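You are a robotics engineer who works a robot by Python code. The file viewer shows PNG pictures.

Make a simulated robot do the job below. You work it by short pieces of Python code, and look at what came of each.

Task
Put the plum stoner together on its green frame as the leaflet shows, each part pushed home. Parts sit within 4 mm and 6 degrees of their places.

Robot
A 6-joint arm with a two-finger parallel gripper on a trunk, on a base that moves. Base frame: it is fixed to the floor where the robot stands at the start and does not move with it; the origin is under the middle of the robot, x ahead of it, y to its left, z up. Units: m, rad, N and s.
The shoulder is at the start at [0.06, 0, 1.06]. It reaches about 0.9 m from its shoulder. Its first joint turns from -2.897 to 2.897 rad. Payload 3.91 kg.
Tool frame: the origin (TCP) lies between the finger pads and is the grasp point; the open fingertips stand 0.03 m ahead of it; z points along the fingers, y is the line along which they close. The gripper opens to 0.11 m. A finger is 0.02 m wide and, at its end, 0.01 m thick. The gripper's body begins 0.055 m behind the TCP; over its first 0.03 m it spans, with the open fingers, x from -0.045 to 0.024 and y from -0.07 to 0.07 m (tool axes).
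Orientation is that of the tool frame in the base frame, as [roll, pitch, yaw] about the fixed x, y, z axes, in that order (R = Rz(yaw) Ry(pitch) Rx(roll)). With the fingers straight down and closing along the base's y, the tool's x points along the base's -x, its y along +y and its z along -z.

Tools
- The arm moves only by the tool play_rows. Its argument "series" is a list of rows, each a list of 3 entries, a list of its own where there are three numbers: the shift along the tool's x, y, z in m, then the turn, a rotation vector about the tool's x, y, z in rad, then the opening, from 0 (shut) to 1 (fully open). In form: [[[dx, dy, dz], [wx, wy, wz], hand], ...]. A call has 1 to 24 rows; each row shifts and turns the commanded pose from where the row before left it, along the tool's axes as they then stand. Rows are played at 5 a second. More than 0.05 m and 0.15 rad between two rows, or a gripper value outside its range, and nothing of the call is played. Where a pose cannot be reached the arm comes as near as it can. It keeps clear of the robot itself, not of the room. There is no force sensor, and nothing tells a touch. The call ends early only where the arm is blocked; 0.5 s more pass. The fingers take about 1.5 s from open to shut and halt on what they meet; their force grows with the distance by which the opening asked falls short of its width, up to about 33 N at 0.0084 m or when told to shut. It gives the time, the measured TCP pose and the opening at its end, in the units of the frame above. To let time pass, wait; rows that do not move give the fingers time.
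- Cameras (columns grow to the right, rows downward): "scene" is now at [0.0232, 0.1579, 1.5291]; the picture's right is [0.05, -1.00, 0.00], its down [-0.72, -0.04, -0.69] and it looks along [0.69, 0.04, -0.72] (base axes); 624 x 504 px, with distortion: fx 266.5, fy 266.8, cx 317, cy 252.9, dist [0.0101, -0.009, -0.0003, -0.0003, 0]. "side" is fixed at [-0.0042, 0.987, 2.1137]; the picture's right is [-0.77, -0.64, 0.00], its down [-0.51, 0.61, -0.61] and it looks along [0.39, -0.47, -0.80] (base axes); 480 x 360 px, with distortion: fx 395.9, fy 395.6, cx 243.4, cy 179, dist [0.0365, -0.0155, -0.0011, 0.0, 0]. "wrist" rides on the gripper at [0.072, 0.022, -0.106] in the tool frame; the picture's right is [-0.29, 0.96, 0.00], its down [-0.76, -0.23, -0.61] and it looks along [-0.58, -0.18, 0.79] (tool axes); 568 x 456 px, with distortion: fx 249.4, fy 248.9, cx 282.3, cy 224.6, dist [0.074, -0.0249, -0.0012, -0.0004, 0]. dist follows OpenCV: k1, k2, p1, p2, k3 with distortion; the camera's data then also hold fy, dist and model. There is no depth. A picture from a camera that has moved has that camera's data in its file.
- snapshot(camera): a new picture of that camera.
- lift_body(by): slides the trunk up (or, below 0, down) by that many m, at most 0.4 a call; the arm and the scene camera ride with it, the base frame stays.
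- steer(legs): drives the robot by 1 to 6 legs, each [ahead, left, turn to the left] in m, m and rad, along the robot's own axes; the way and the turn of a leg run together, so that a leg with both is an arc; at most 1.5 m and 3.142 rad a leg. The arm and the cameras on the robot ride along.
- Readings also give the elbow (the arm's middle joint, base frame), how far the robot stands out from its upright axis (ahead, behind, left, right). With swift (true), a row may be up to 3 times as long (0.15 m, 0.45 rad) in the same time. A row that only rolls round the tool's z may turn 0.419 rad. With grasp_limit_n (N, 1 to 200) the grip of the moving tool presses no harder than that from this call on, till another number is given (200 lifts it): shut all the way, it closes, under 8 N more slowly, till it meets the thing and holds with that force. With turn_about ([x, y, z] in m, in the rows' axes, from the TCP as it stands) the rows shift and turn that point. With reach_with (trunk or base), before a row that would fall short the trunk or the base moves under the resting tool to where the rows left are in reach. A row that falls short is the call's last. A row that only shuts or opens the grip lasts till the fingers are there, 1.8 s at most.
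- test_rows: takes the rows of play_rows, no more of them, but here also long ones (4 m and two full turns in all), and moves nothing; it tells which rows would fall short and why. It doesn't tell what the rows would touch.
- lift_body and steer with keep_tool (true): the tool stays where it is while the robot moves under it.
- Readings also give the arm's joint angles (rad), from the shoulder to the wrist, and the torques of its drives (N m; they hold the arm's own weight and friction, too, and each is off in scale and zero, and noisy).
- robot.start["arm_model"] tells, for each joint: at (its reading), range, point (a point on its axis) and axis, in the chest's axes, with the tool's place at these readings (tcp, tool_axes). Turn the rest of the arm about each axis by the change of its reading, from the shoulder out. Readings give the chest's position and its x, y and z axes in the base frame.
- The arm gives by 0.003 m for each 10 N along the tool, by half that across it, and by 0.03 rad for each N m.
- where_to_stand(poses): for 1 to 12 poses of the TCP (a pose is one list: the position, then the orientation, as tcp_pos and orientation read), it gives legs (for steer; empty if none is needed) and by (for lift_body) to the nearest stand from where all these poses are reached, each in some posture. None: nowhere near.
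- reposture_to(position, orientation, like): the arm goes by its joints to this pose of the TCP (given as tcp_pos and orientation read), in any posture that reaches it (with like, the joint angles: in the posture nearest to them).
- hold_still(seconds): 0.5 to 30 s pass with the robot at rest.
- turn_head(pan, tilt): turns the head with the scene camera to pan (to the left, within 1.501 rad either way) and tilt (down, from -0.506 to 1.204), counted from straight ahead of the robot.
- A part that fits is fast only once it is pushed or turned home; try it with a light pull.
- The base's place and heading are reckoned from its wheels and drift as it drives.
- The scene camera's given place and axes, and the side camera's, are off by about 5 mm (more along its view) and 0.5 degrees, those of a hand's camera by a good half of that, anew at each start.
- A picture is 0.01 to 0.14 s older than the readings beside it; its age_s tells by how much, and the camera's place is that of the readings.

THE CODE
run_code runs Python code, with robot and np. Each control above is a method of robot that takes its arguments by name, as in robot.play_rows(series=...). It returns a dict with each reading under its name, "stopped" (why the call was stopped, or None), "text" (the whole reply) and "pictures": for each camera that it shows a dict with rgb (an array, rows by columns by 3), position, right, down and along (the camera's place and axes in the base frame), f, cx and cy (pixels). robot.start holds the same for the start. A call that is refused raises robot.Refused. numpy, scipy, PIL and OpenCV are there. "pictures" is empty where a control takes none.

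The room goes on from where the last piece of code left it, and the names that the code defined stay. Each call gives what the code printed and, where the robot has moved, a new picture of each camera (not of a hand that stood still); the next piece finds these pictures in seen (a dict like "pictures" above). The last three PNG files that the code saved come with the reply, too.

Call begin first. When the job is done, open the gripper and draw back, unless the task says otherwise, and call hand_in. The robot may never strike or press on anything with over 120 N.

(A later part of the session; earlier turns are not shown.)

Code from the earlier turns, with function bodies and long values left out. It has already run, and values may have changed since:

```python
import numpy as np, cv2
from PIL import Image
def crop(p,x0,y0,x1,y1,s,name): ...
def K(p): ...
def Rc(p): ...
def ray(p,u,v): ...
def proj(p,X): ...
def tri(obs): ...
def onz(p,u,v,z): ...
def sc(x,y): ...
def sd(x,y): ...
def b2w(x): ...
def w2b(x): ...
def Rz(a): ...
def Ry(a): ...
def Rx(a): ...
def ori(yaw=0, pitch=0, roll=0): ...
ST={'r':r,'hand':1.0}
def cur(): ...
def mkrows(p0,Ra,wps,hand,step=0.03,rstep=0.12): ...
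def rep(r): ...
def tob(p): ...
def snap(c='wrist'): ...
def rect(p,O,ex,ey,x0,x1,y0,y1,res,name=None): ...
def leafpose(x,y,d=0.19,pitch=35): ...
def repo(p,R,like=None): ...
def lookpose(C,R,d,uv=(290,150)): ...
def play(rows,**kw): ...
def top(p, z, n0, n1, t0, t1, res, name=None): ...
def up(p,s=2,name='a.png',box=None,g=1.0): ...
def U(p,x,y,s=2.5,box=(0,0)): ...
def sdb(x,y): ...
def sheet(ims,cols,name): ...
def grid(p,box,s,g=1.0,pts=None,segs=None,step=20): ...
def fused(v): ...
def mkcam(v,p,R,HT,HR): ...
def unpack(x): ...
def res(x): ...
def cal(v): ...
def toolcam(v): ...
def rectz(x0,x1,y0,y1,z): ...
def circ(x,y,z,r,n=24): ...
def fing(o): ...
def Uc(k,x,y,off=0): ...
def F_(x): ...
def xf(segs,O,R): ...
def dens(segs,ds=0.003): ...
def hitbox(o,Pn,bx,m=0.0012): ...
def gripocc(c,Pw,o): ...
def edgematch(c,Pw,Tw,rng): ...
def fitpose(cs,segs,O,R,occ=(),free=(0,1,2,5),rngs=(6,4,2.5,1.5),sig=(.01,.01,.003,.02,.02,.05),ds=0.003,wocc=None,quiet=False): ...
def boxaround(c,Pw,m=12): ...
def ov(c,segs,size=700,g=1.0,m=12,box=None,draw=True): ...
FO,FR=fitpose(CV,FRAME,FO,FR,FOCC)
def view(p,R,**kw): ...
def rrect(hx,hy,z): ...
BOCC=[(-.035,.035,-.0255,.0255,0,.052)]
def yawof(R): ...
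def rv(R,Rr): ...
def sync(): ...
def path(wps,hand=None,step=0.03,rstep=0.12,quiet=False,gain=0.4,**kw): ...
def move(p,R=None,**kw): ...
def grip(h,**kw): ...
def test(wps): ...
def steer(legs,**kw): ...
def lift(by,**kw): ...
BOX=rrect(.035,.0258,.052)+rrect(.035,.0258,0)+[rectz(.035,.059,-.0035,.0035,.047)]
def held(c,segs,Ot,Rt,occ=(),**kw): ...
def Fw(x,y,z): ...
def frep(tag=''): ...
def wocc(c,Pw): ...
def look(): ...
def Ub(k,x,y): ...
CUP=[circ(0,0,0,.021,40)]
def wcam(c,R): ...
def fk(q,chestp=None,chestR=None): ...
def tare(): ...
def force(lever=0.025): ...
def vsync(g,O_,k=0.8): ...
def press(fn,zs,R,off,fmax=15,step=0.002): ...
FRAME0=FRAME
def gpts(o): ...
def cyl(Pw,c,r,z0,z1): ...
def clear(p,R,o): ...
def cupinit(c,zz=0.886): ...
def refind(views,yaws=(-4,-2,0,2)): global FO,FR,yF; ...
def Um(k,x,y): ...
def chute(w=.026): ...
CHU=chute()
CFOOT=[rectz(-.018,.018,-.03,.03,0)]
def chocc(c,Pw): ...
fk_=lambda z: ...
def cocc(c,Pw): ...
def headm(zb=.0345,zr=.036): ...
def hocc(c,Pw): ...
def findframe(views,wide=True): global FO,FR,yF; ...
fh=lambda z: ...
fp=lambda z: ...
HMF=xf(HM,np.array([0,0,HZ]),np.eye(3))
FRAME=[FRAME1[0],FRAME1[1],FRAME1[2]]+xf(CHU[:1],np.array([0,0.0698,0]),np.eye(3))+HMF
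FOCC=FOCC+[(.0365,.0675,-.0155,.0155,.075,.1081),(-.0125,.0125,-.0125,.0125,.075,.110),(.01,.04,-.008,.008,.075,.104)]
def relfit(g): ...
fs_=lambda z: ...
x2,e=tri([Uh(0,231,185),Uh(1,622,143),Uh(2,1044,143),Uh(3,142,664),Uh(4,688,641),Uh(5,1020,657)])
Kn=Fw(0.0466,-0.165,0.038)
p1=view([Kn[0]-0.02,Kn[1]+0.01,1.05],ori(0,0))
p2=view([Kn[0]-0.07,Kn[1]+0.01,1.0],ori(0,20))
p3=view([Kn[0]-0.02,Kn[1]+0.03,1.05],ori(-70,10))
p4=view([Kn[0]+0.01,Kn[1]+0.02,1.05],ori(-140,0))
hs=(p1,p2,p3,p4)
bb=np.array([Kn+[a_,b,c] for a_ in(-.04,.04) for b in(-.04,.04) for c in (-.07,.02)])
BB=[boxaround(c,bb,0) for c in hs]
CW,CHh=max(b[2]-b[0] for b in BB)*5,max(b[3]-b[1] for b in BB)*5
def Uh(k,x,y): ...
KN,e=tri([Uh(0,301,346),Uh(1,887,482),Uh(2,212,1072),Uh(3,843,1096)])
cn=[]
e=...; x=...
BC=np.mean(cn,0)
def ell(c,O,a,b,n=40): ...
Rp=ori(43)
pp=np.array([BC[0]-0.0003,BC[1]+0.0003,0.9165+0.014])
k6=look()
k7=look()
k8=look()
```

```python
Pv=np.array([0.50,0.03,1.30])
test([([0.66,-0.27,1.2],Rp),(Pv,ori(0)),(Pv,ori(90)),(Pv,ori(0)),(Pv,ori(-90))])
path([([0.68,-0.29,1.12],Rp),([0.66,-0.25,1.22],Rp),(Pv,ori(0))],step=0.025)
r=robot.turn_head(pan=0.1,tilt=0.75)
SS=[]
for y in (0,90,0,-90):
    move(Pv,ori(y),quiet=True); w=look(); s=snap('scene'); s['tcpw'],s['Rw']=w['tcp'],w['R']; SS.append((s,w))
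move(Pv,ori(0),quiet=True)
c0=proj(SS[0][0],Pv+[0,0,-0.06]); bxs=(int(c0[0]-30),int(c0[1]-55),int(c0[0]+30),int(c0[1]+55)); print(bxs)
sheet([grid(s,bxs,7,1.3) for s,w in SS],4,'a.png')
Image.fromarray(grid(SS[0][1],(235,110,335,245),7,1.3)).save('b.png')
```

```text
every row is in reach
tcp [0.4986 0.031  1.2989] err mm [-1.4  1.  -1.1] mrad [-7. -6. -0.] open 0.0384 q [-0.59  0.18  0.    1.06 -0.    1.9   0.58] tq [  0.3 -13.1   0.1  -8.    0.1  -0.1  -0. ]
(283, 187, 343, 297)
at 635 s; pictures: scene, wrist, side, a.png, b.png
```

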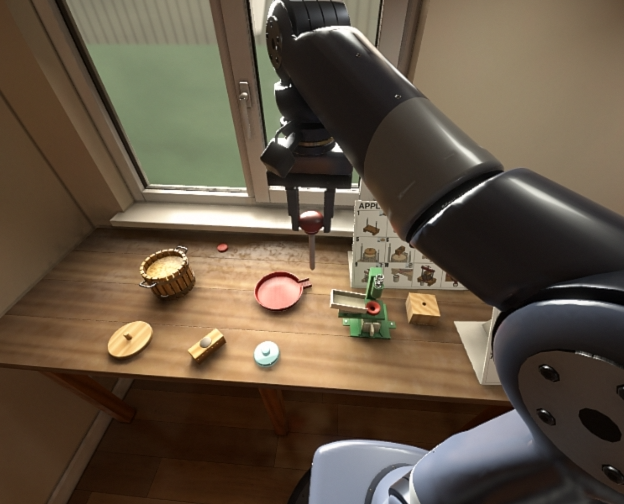

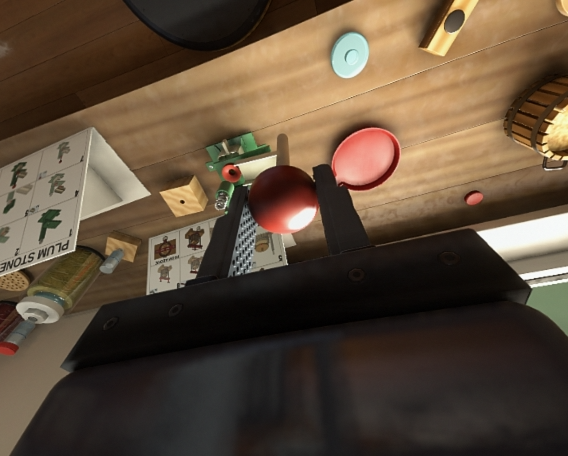

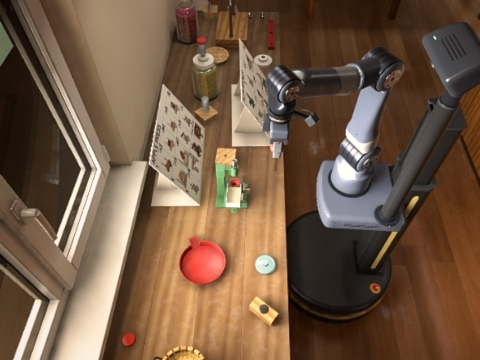

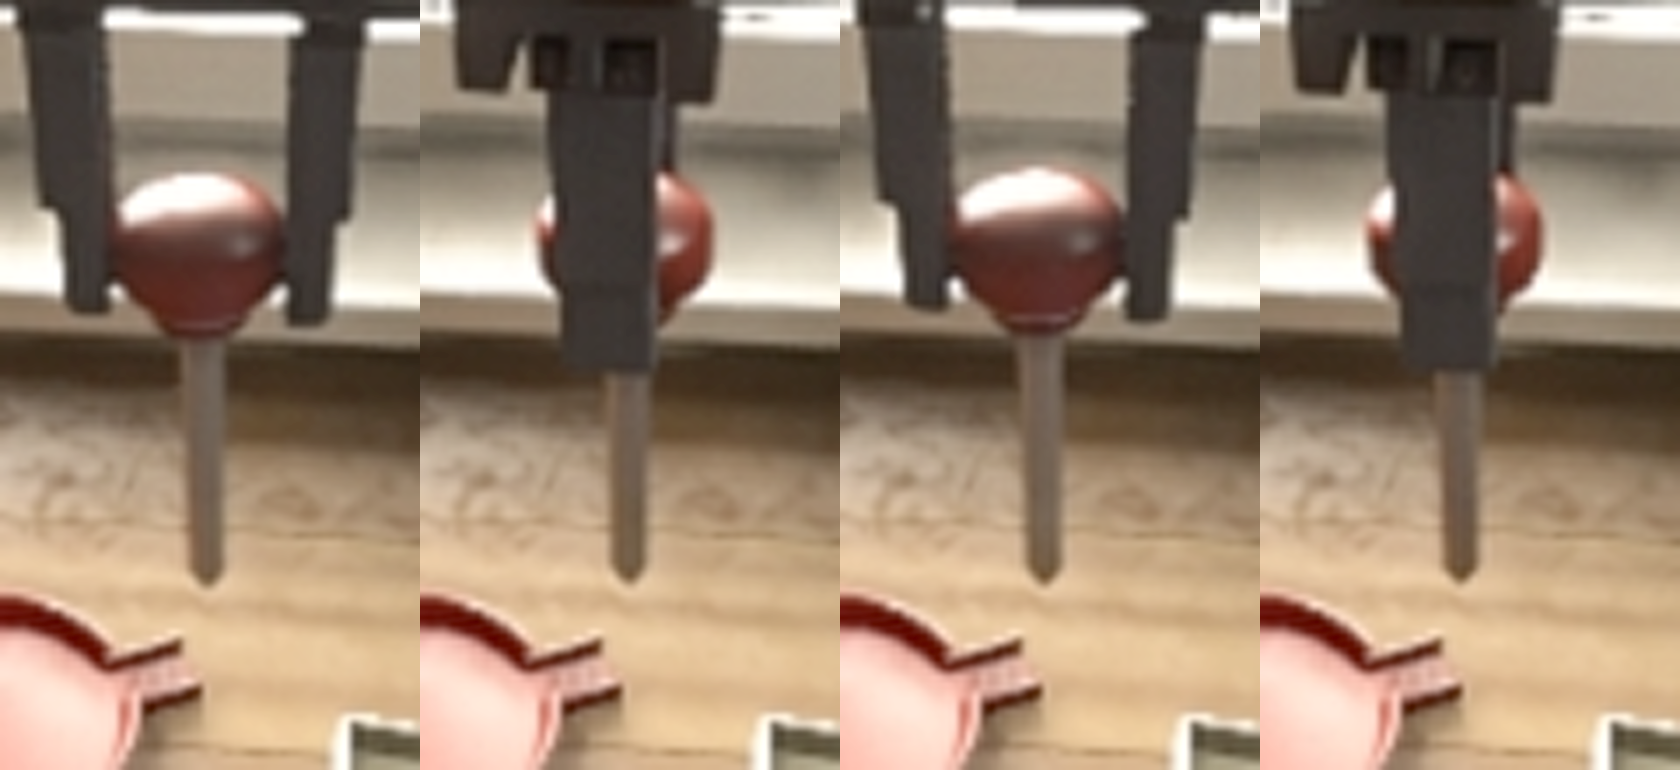

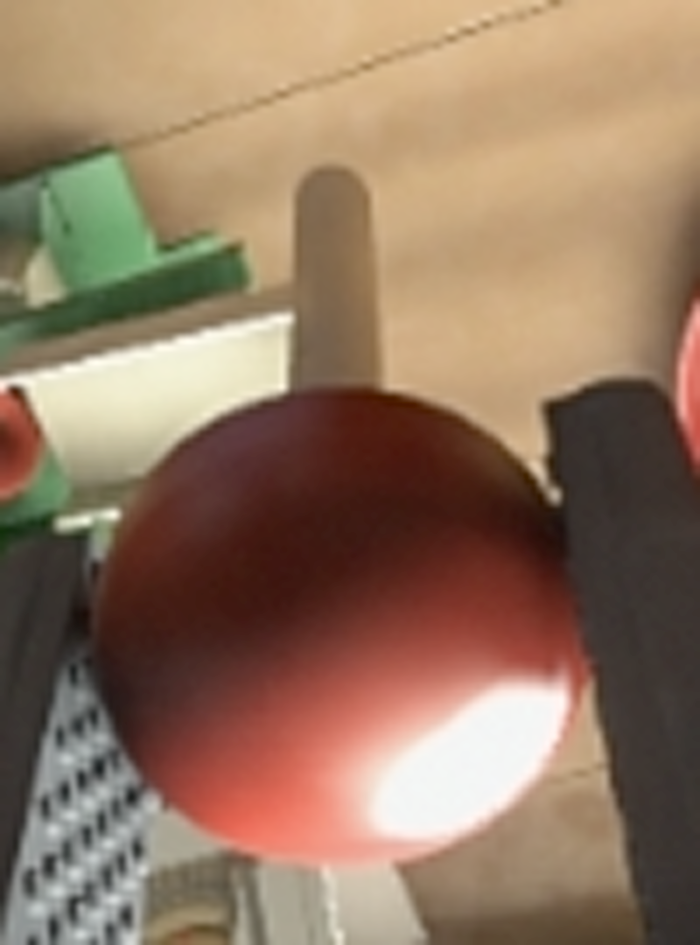

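```python
s=SS[0][0]
def zon(s,x,y):
    o,d=ray(*U(s,x,y,7,bxs)); k=((Pv-o)[:2]@d[:2])/(d[:2]@d[:2]); return o+k*d-Pv
print('knob',zon(s,199,243),'neck',zon(s,201,322),'tip',zon(s,207,589),'shoulder',zon(s,207,563),'fingertip',zon(s,198,310))
LT=0.014+(zon(s,199,243)-zon(s,207,589))[2]; print(LT)
xo=0.00105
def rod(c,O):
    return [circ(O[0],O[1],O[2]-LT+0.006,.0042,16),ell(c,O+[0,0,-0.014],.02,.0145)]
w=wcam(SS[0][1],ori(0)); Image.fromarray(ov(w,rod(w,np.array([-xo,0,0])),700,1.3,box=(235,110,335,245))).save('b.png')
r=robot.turn_head(pan=0.0,tilt=1.0)
HELD={'R':ori(0),'boxes':[(-.022,.02,-.021,.021,-.032,.002),(-.007,.005,-.006,.006,-LT,0)]}
def otip(R): return R@np.array([xo,0,LT])
ft=lambda z:Fw(-0.0005,0.0003,z)
path([([0.60,-0.10,1.25],ori(0)),(ft(0.19)-otip(ori(0)),ori(0))],step=0.025)
move(ft(0.160)-otip(ori(0)),ori(0),step=0.008)
def relfit(g):
    O_,R_=fitpose([g],FRAME,FO,FR,FOCC,rngs=(3,2,1.2),free=(0,1,5),wocc=hocc,quiet=True)
    d=g['tcp']+otip(g['R'])-O_; print('rel',np.round(d*1000,1),'lateral %.1f'%(1000*d@g['R'][:,1]),'tilt',np.round(g['R'][:,2],4)); return O_,d
g1=look(); O1,d1_=relfit(g1)
move(ft(0.160)-otip(ori(90)),ori(90),gain=0)
g2=look(); O2,d2_=relfit(g2)
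sheet([ov(g,xf(HMF[:1]+[circ(0,0,.148,.0062)],O_,FR)+rod(g,g['tcp']+g['R']@[xo,0,0])[:1],700,1.2,box=(250,95,315,165),draw=d) for d in (True,False) for g,O_ in ((g1,O1),(g2,O2))],2,'a.png')
```

```text
knob [-0.0003  0.0028 -0.0153] neck [-0.0003  0.0027 -0.0379] tip [-0.0003  0.0023 -0.1286] shoulder [-0.0002  0.0022 -0.1187] fingertip [-0.0004  0.0033 -0.0344]
0.1273325268766805
tcp [ 0.6343 -0.1292  1.1941] err mm [-2.1  1.9  1. ] mrad [ 5. -0. -1.] open 0.0384 q [-0.1   0.38  0.    1.14  0.    1.63  0.09] tq [ -0.1 -19.2  -0.1  -8.5   0.1   0.1  -0. ]
tcp [ 0.6356 -0.1313  1.1614] err mm [-0.8 -0.1 -1.7] mrad [ 5. -0. -1.] open 0.0384 q [-0.1   0.39  0.    1.22  0.    1.54  0.08] tq [  0.2 -19.7  -0.3  -8.2   0.1  -0.1  -0.1]
rel [ -0.9   0.4 158.6] lateral 1.1 tilt [-0.0007  0.0041 -1.    ]
tcp [ 0.6357 -0.13    1.1631] err mm [0.4 0.1 0. ] mrad [-5.  4.  3.] open 0.0384 q [-0.1   0.39  0.    1.22 -0.    1.54 -1.48] tq [ -0.1 -19.4   0.   -8.3  -0.   -0.1  -0. ]
rel [ -0.1  -0.1 160.4] lateral 0.7 tilt [-0.0041 -0.0026 -1.    ]
at 645 s; pictures: scene, wrist, side, b.png, a.png
```

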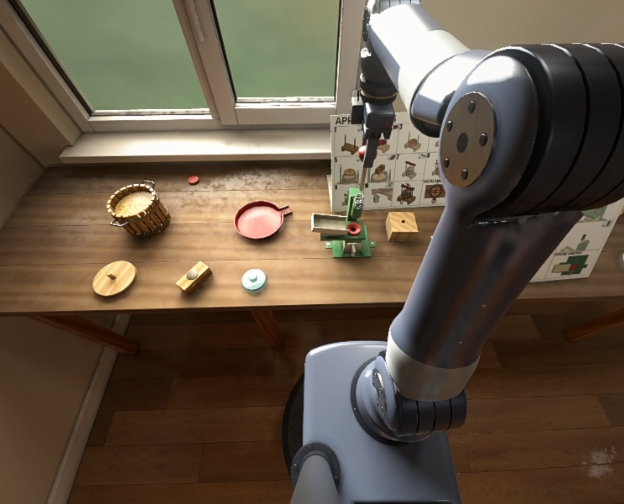

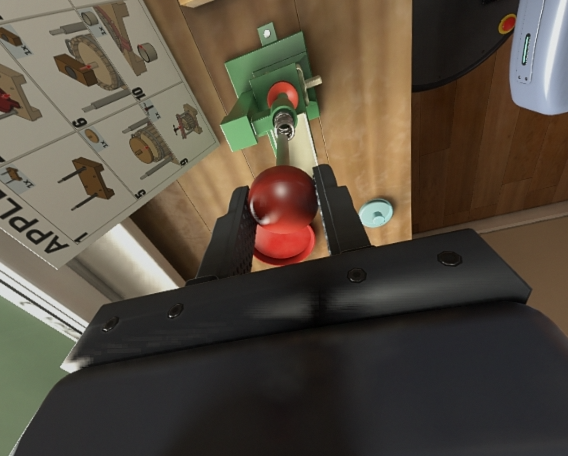

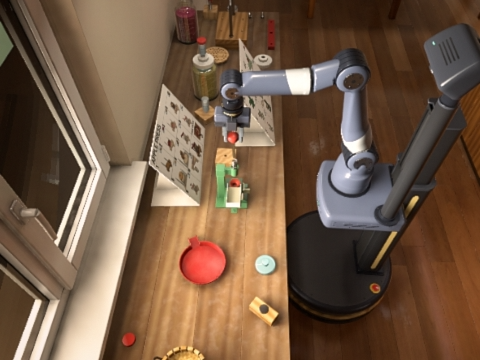

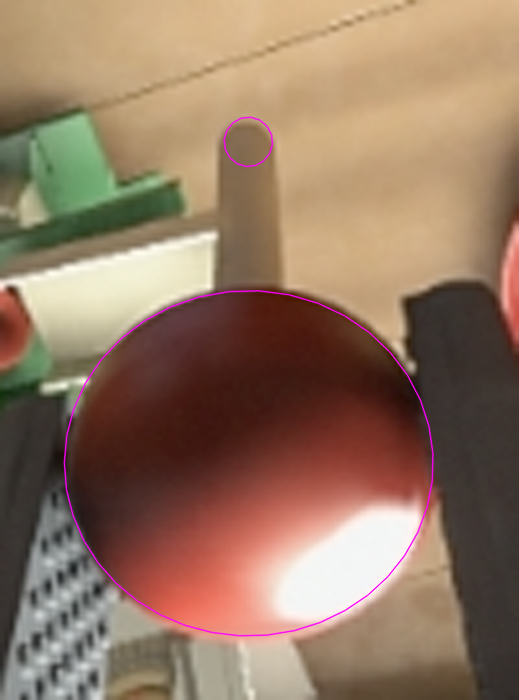

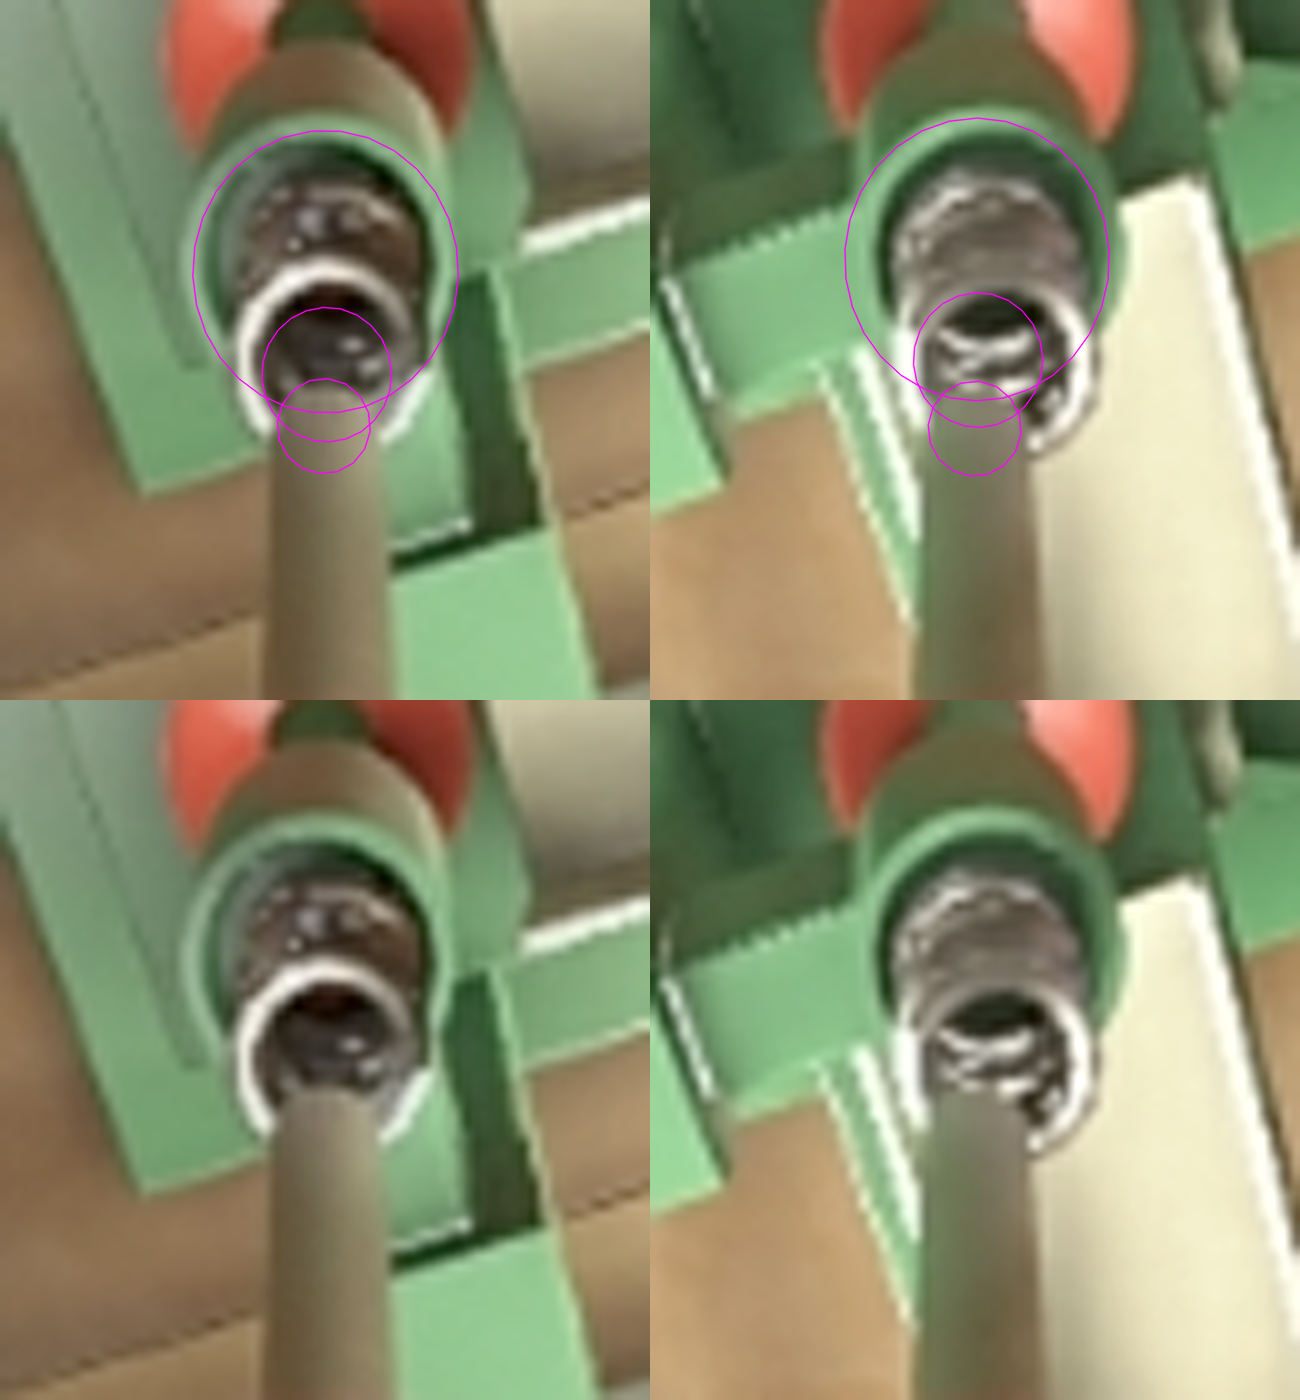

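```python
ft=lambda z:Fw(-0.0020,0.0007,z); Rp=ori(90); op=otip(Rp)
move(ft(0.153)-op,Rp,step=0.003,gain=0); tare()
g1=look()
press(ft,[.148,.144,.140],Rp,op,fmax=4,step=0.002)
g2=look()
sheet([grid(g,(250,95,315,165),10,1.2) for g in (g1,g2)],2,'a.png')
```

```text
tcp [ 0.6332 -0.1293  1.1557] err mm [-0.6  0.4 -0.4] mrad [-4.  6. -1.] open 0.0384 q [-0.1   0.38  0.    1.24 -0.    1.52 -1.48] tq [  0.6 -19.3  -0.3  -8.1   0.1  -0.1  -0.1]
cmd 148.0 at [ -1.    0.5 147.8] F [ 0.2 -0.   0.2] open 0.0384
cmd 144.0 at [ -2.2   0.5 143.7] F [-0.1  0.   0. ] open 0.0384
cmd 140.0 at [ -1.7   1.6 140. ] F [ 0.2 -0.2  0.4] open 0.0384
at 649 s; pictures: scene, wrist, side, a.png
```

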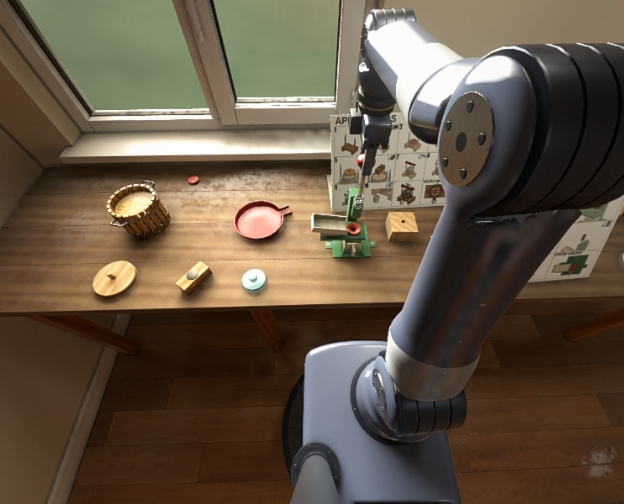

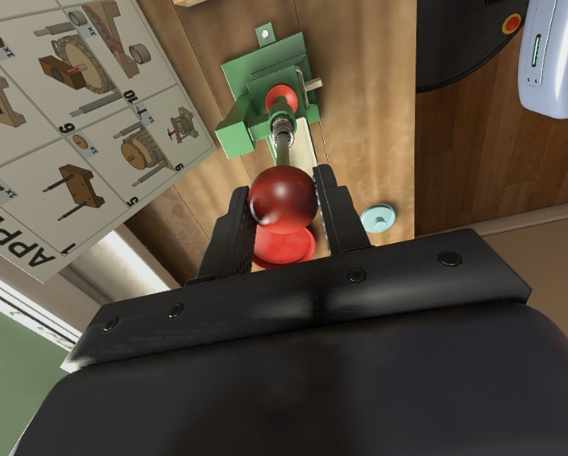

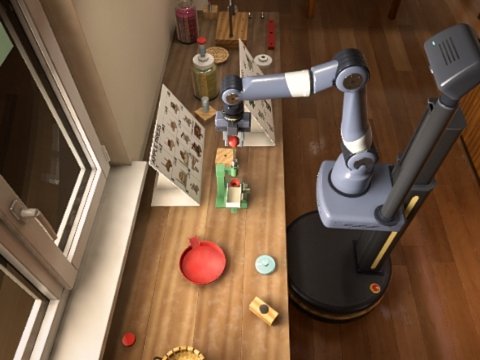

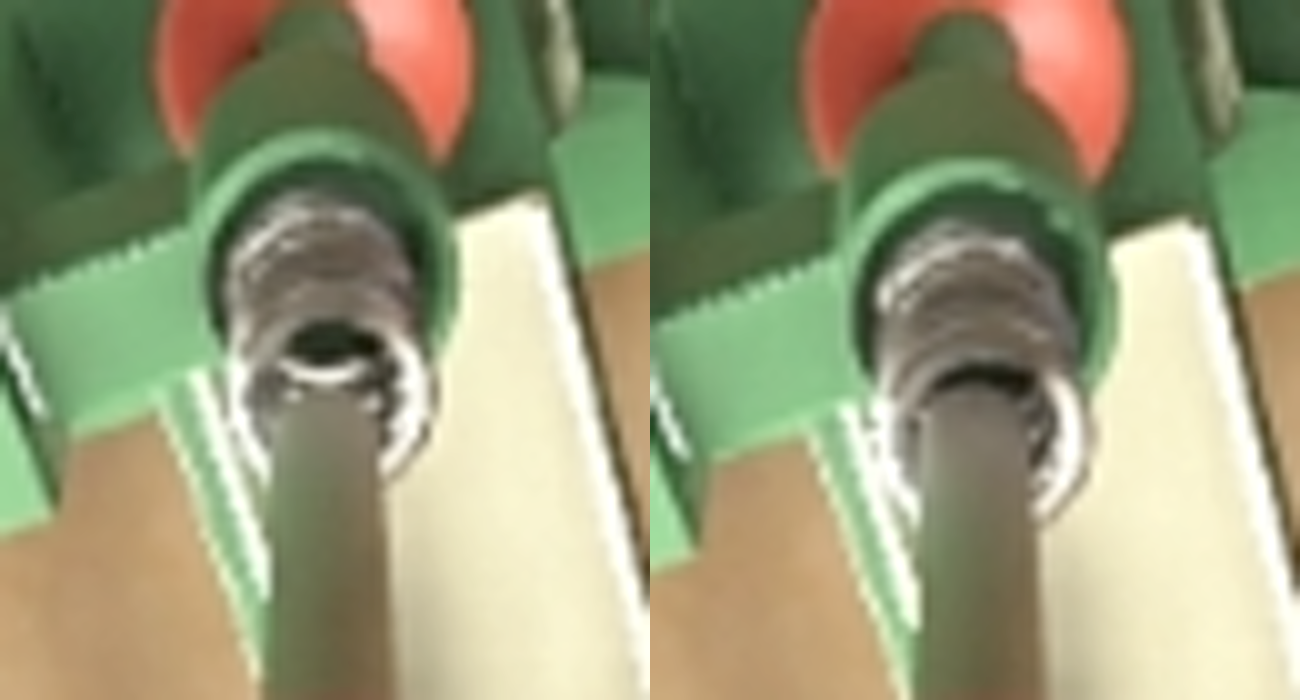

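```python
press(ft,[.130,.120,.113,.109,.105,.101,.095,.088,.080,.073,.067,.063,.061,.059,.057,.055,.053],Rp,op,fmax=7,step=0.002)
g2=look(); s1=snap('scene'); d1=snap('side')
bb=[np.array([Fw(a_,b,c) for a_ in (-.03,.07) for b in(-.03,.06) for c in (0,.2)])]
sheet([grid(g2,(215,90,355,250),4.4,1.2),ov(s1,bb,700,1.3,m=5,draw=False),ov(d1,bb,700,1.3,m=5,draw=False)],3,'a.png')
```

```text
cmd 130.0 at [ -0.3   0.4 130. ] F [ 0.1 -0.2 -0.2] open 0.0384
cmd 120.0 at [ -0.9   1.2 120.1] F [ 0.1  0.  -0.4] open 0.0384
cmd 113.0 at [ -1.7   1.1 112.5] F [0.3 0.  0.5] open 0.0384
cmd 109.0 at [ -0.2   0.9 108.5] F [ 0.3 -0.1 -0.3] open 0.0384
cmd 105.0 at [ -1.1   1.  105.7] F [0.3 0.1 0.8] open 0.0384
cmd 101.0 at [ -1.1   1.9 100. ] F [ 0.2 -0.1 -0.1] open 0.0384
cmd 95.0 at [-2.   0.5 95.1] F [ 0.  -0.1  0. ] open 0.0384
cmd 88.0 at [ 0.2  0.4 87.9] F [ 0.2  0.1 -0.4] open 0.0384
cmd 80.0 at [-0.8  0.1 80.1] F [-0.1  0.   0.6] open 0.0384
cmd 73.0 at [-0.7  0.1 73.6] F [ 0.9 -0.2  1. ] open 0.0384
cmd 67.0 at [-1.9  0.8 66.7] F [1.4 0.3 1. ] open 0.0384
cmd 63.0 at [-1.1  0.8 63.6] F [-0.4 -0.3 -0.6] open 0.0384
cmd 61.0 at [-1.1  0.2 61.2] F [0.9 0.3 0.1] open 0.0384
cmd 59.0 at [-1.1  0.2 58.1] F [0.8 0.1 0.2] open 0.0384
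cmd 57.0 at [-1.8  0.7 56.3] F [ 1.7  0.2 -0.3] open 0.0384
cmd 55.0 at [-1.5  0.3 54.3] F [ 1.4 -0.4  0.6] open 0.0384
cmd 53.0 at [-1.5  0.4 53.9] F [ 1.1 -0.5  5.5] open 0.0384
at 666 s; pictures: scene, wrist, side, a.png
```

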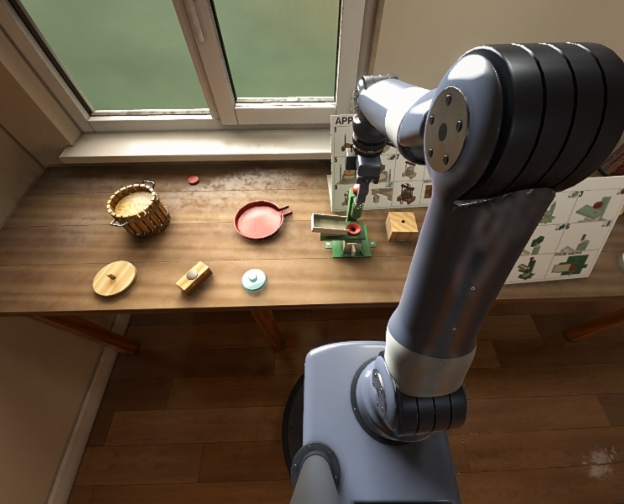

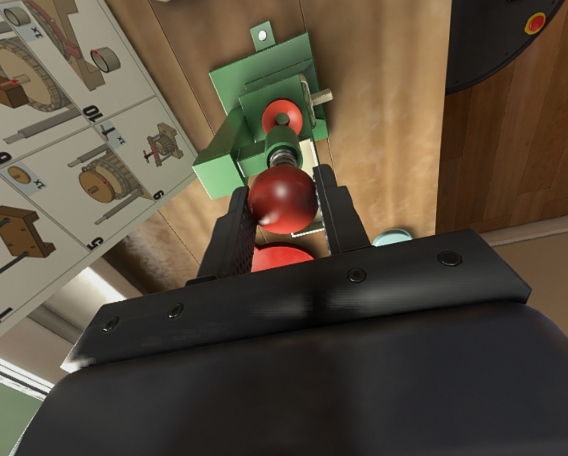

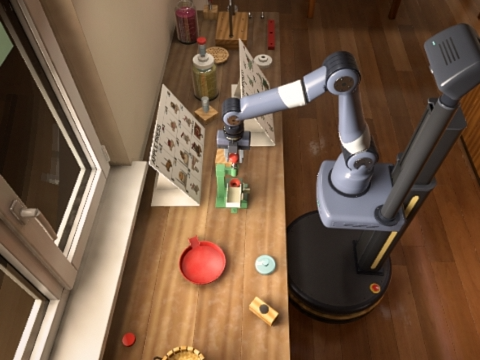

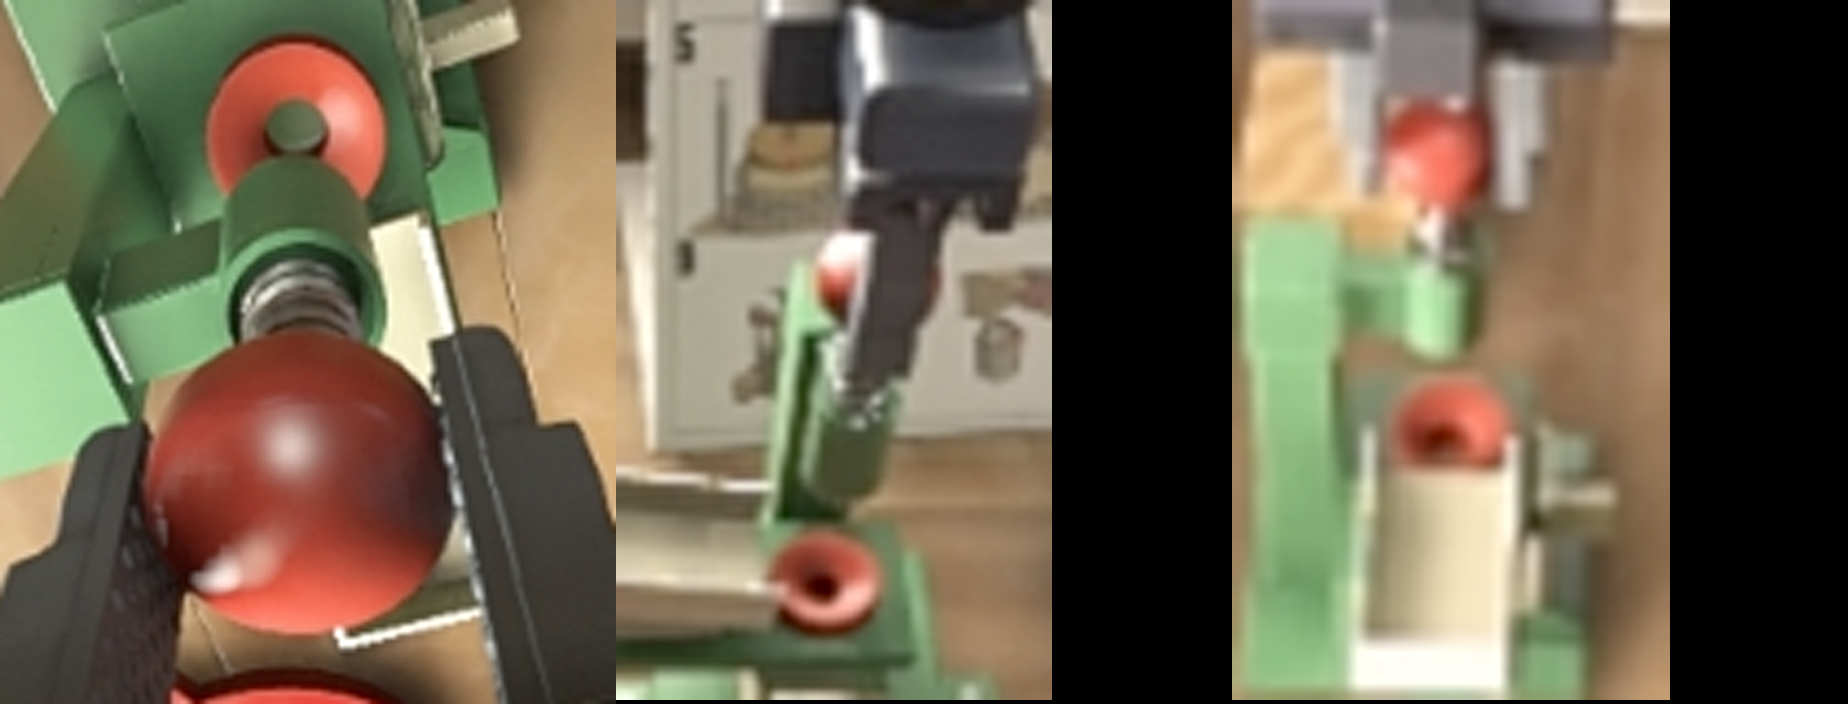

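```python
press(ft,[.0515,.050,.0485,.047,.0455],Rp,op,fmax=19,step=0.0015)
g3=look()
press(ft,[.053,.055,.057,.059],Rp,op,fmax=8,step=0.002)
g4=look()
sheet([grid(g,(215,90,355,250),4.4,1.2) for g in (g2,g3,g4)],3,'a.png')
```

```text
cmd 51.5 at [-1.9  0.2 53.9] F [ 0.5  0.7 11.8] open 0.0384
cmd 50.0 at [-1.9  0.3 53.9] F [ 0.  -0.9 15.5] open 0.0384
cmd 48.5 at [-1.9  0.3 53.8] F [-0.1  0.5 17. ] open 0.0384
cmd 47.0 at [-2.1  0.2 53.6] F [-0.8  0.4 22.7] open 0.0384
cmd 53.0 at [-1.5  0.3 53.8] F [ 0.  -0.8  3.7] open 0.0384
cmd 55.0 at [-1.6 -0.  54.2] F [ 1.6  0.2 -0.2] open 0.0384
cmd 57.0 at [-0.8  1.5 56.3] F [ 1.6 -0.4 -0.7] open 0.0384
cmd 59.0 at [-0.9  1.1 57.9] F [ 1.1  0.1 -0.6] open 0.0384
at 672 s; pictures: scene, wrist, side, a.png
```

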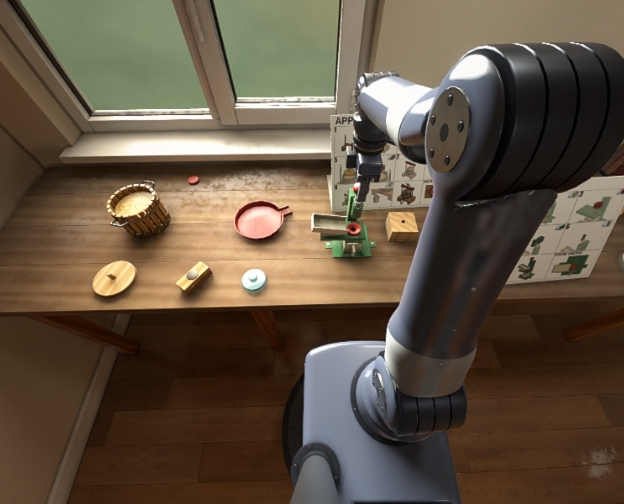

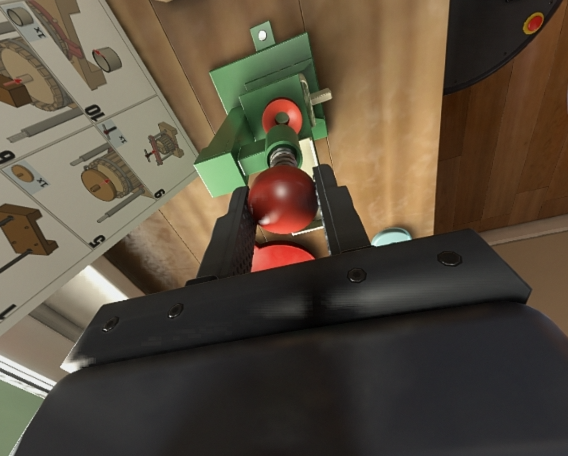

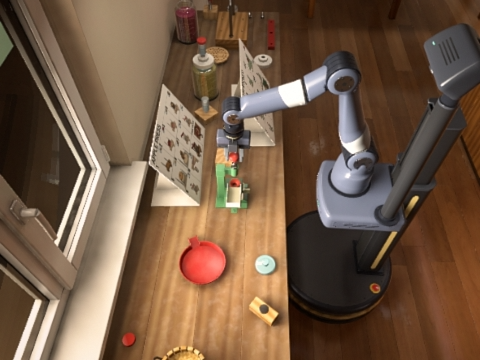

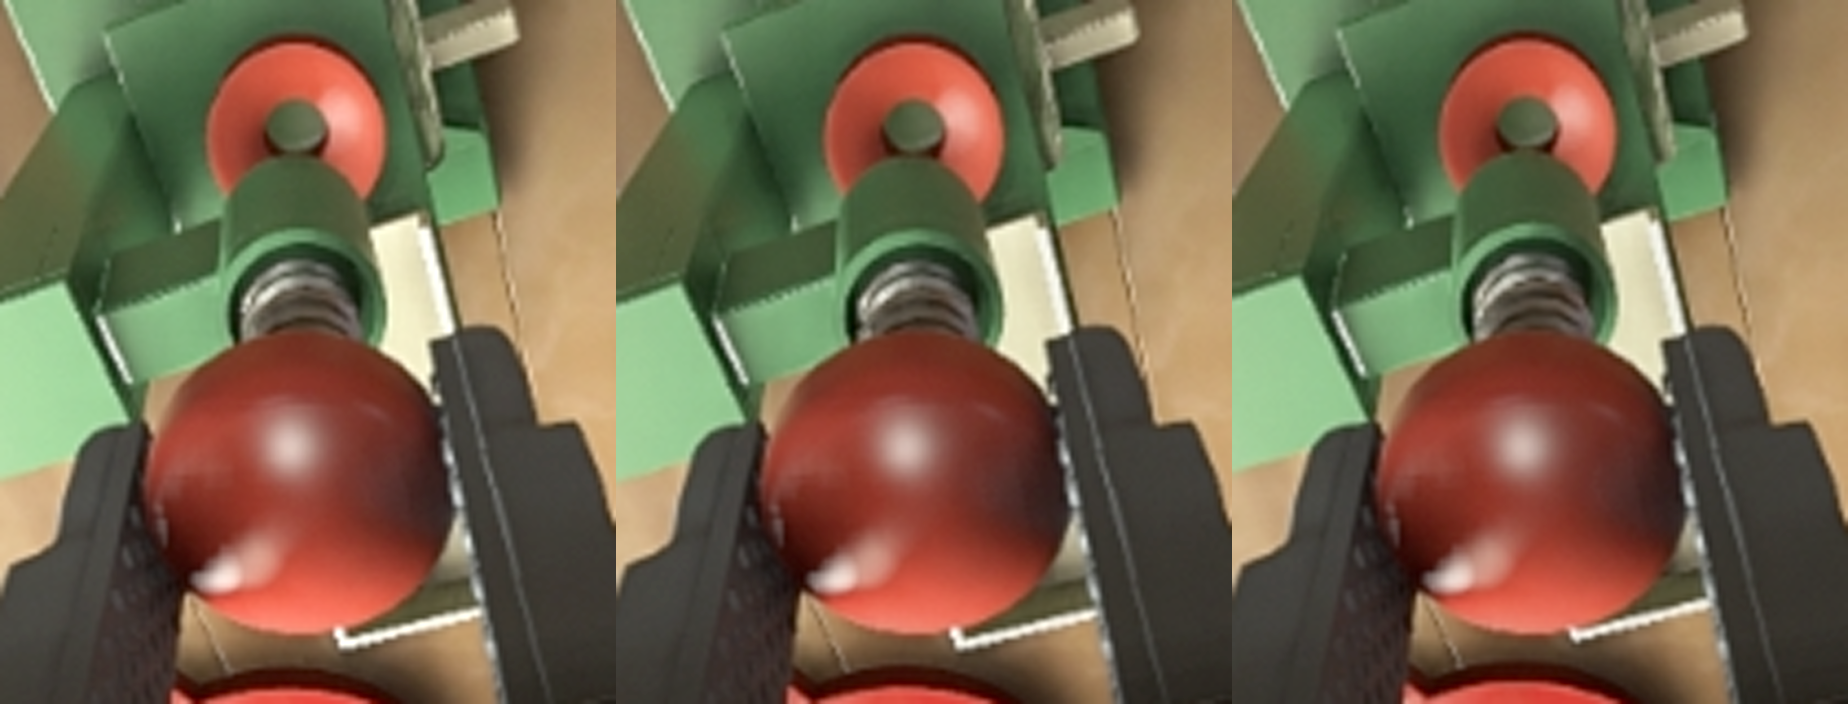

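```python
press(ft,[.056,.054,.053],Rp,op,fmax=8,step=0.002)
grip(0.40); grip(0.62)
move(ft(0.13)-op,Rp,step=0.01)
HELD['boxes']=[]
move(Fw(-0.08,-0.03,0.26),ori(40,0),hand=1.0)
e0=look()
Ca=Fw(0.0,0.01,0.08)
R_=ori(35,25); pe=lookpose(Ca,R_,0.30,(290,125)); print(pe)
test([(pe+[0,0,0.06],R_),(pe,R_)])
```

```text
cmd 56.0 at [-1.9  0.4 55.5] F [ 1.7 -0.  -1.8] open 0.0384
cmd 54.0 at [-1.1 -0.7 54.8] F [1.1 0.1 1.6] open 0.0384
cmd 53.0 at [-1.  -0.4 54.7] F [ 0.6 -0.6  7.5] open 0.0384
opening 0.0442
opening 0.0682
tcp [ 0.6325 -0.1303  1.1304] err mm [-1.3 -0.6 -2.7] mrad [-5.  1. -2.] open 0.0682 q [-0.1   0.39  0.    1.31 -0.    1.44 -1.48] tq [  0.  -18.5  -0.3  -8.3  -0.    0.1  -0.1]
tcp [ 0.5582 -0.1625  1.1366] err mm [1.9 0.  0.9] mrad [-8. -0.  0.] open 0.1097 q [-0.03  0.18  0.    1.55 -0.    1.41 -0.68] tq [ -0.2 -12.5  -0.3  -8.2   0.    0.1  -0.2]
[ 0.5706 -0.174   1.1175]
every row is in reach
at 681 s; pictures: scene, wrist, side
```

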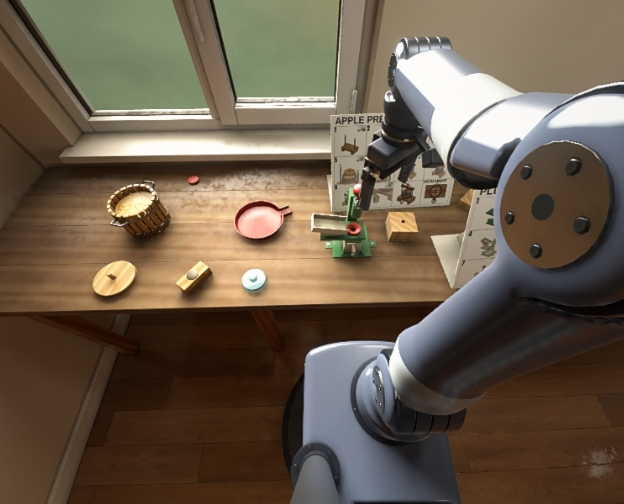

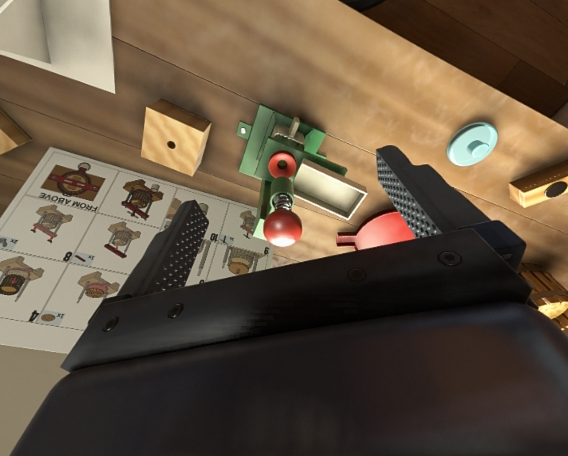

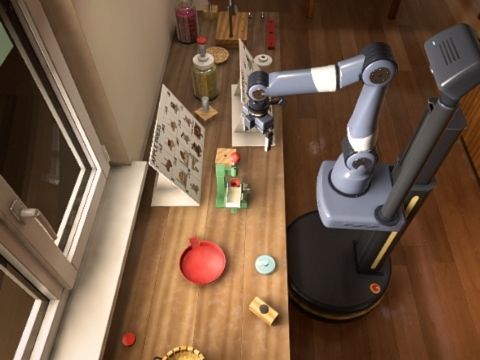

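```python
W_=[([0.53,-0.21,1.05],ori(35,25)),([0.52,-0.17,0.96],ori(15,22)),([0.53,-0.02,0.99],ori(-35,22))]
test(W_)
E=[]
for p,R in W_:
    E.append(view(p,R,step=0.02))
    if ST['r'].get('bad'): break
def virt(c,C,size=0.30,n=750):
    d=C-c['position']; d/=np.linalg.norm(d); ex=np.cross(d,[0,0,1]); ex/=np.linalg.norm(ex); ey=np.cross(ex,d)
    return rect(c,C,ex,ey,-size*.42,size*.42,-size/2,size/2,size/n)
sheet([virt(c,Fw(0,0.02,0.06)) for c in E],3,'a.png')
```

```text
every row is in reach
tcp [ 0.5322 -0.2109  1.0501] err mm [ 2.2 -0.9  0.1] mrad [-4.  1.  1.] open 0.1097 q [ 0.31  0.1   0.    1.98  0.47  0.85 -1.21] tq [ 0.4 -9.5  0.2 -6.6  0.4 -0.2 -0.1]
tcp [ 0.5209 -0.1689  0.9582] err mm [ 0.9  1.1 -1.8] mrad [ 2. -2.  4.] open 0.1097 q [ 0.07  0.23  0.    2.19  0.36  0.37 -0.66] tq [  0.8 -11.2  -0.2  -5.5   0.2  -0.2  -0.1]
tcp [ 0.5305 -0.0197  0.99  ] err mm [0.5 0.3 0. ] mrad [ 2. -1. -1.] open 0.1097 q [-0.62  0.33  0.    1.92 -0.5   0.82  1.55] tq [  0.1 -14.5   0.   -5.7  -0.1  -0.1  -0.1]
at 689 s; pictures: scene, wrist, side, a.png
```

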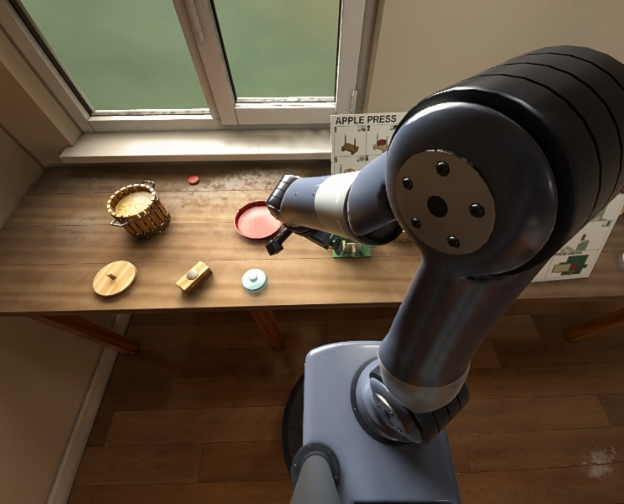

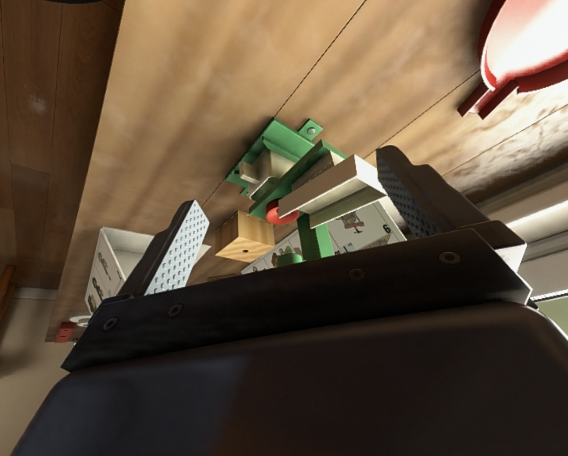

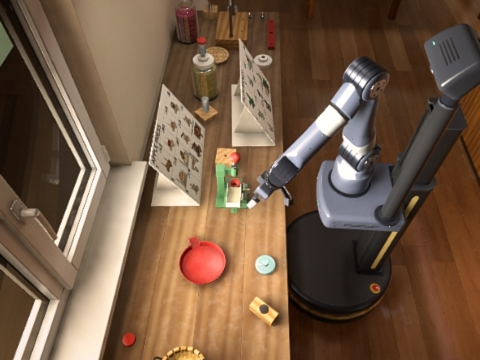

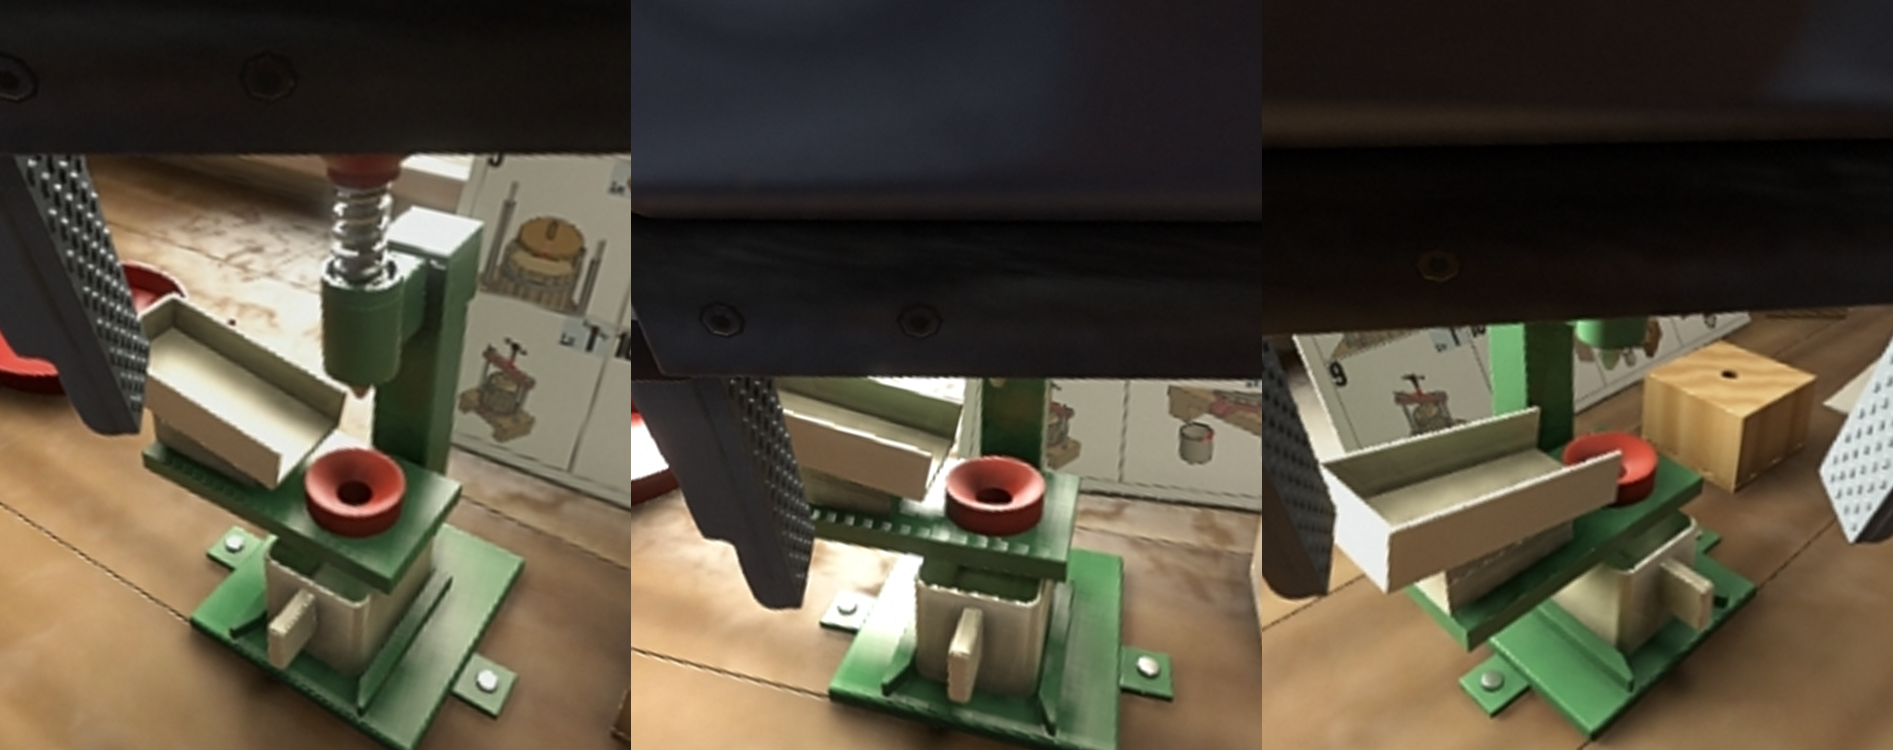

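```python
move([0.52,-0.08,1.13],ori(0,10),step=0.02)
e1=view([0.59,-0.13,1.16],ori(0,0))
allv=E+[e0,e1]
O_,R_=fitpose(allv,[FRAME0[0],FRAME0[2]],FO,FR,FOCC+[(-.033,.037,-.026,.026,-.0685,-.0165)],rngs=(3,2,1.2))
def wocc(c,Pw):
    h=np.zeros(len(Pw),bool)
    for bx in FOCC: h|=hitbox((c['position']-O_)@R_,(Pw-O_)@R_,bx)
    return h
Ob,Rb=fitpose(allv,BOX,O_+R_@[0.002,0,-0.0685],R_@Rz(180),BOCC,free=(0,1,5),rngs=(3,2,1.2),wocc=wocc); print('box',R_.T@(Ob-O_),yawof(R_.T@Rb))
Oc,_=fitpose(allv,CUP,O_+[0,0,.014],np.eye(3),free=(0,1,2),rngs=(2,1.2)); print('cup rim',R_.T@(Oc-O_))
Ok,Rk_=fitpose(allv,CHU[:1],O_+R_@[0,.0698,0],R_,free=(0,1,2,3,4,5),rngs=(2,1.2),sig=(.01,.01,.01,.2,.2,.1)); print('chute',R_.T@(Ok-O_))
segs=xf([FRAME0[0],circ(0,0,0,.021,40),circ(0,0,.014,.021,40)],O_,R_)+xf(CFOOT,O_+R_@[0,.0698,0],R_)+xf(BOX,Ob,Rb)
sheet([ov(c,segs,750,1.3,m=5) for c in (E[1],E[2])],2,'a.png')
Image.fromarray(top(e1,0.92,FO[0]-.10,FO[0]+.10,FO[1]-.11,FO[1]+.15,0.0003)).save('b.png')
move([0.48,-0.165,1.20],ori(0,0))
r=robot.turn_head(pan=0.0,tilt=0.85)
```

```text
tcp [ 0.5184 -0.0821  1.1311] err mm [-1.6 -2.1  1.1] mrad [ 5. -4.  2.] open 0.1097 q [-0.3   0.02  0.    1.74 -0.05  1.21  0.3 ] tq [ 0.1 -8.4 -0.  -7.9 -0.  -0.3 -0. ]
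tcp [ 0.5895 -0.1298  1.1606] err mm [-0.5  0.2  0.6] mrad [-5.  6.  4.] open 0.1097 q [-0.11  0.26  0.    1.38 -0.    1.5   0.1 ] tq [  0.1 -16.   -0.4  -7.7   0.   -0.1  -0. ]
fit [ 0.6351 -0.1316  0.8768] rot [0.   0.   1.06] n 901 med 0.22
fit [ 0.6367 -0.1316  0.8083] rot [   0.      0.   -178.36] n 302 med 0.3
box [ 0.0015 -0.0001 -0.0685] -179.42055341485192
fit [ 0.6361 -0.1319  0.8893] rot [0. 0. 0.] n 192 med 0.21
cup rim [ 0.0009 -0.0003  0.0125]
fit [ 0.631  -0.0615  0.8757] rot [0.94 3.77 2.99] n 330 med 0.28
chute [-0.0029  0.0702 -0.0011]
tcp [ 0.4781 -0.1659  1.1998] err mm [-1.9 -0.9 -0.2] mrad [-6. -1. -4.] open 0.1097 q [-0.02 -0.06  0.    1.59 -0.    1.61  0.01] tq [ 0.6 -6.8 -0.3 -8.4 -0.   0.1 -0.1]
at 695 s; pictures: scene, wrist, side, a.png, b.png
```

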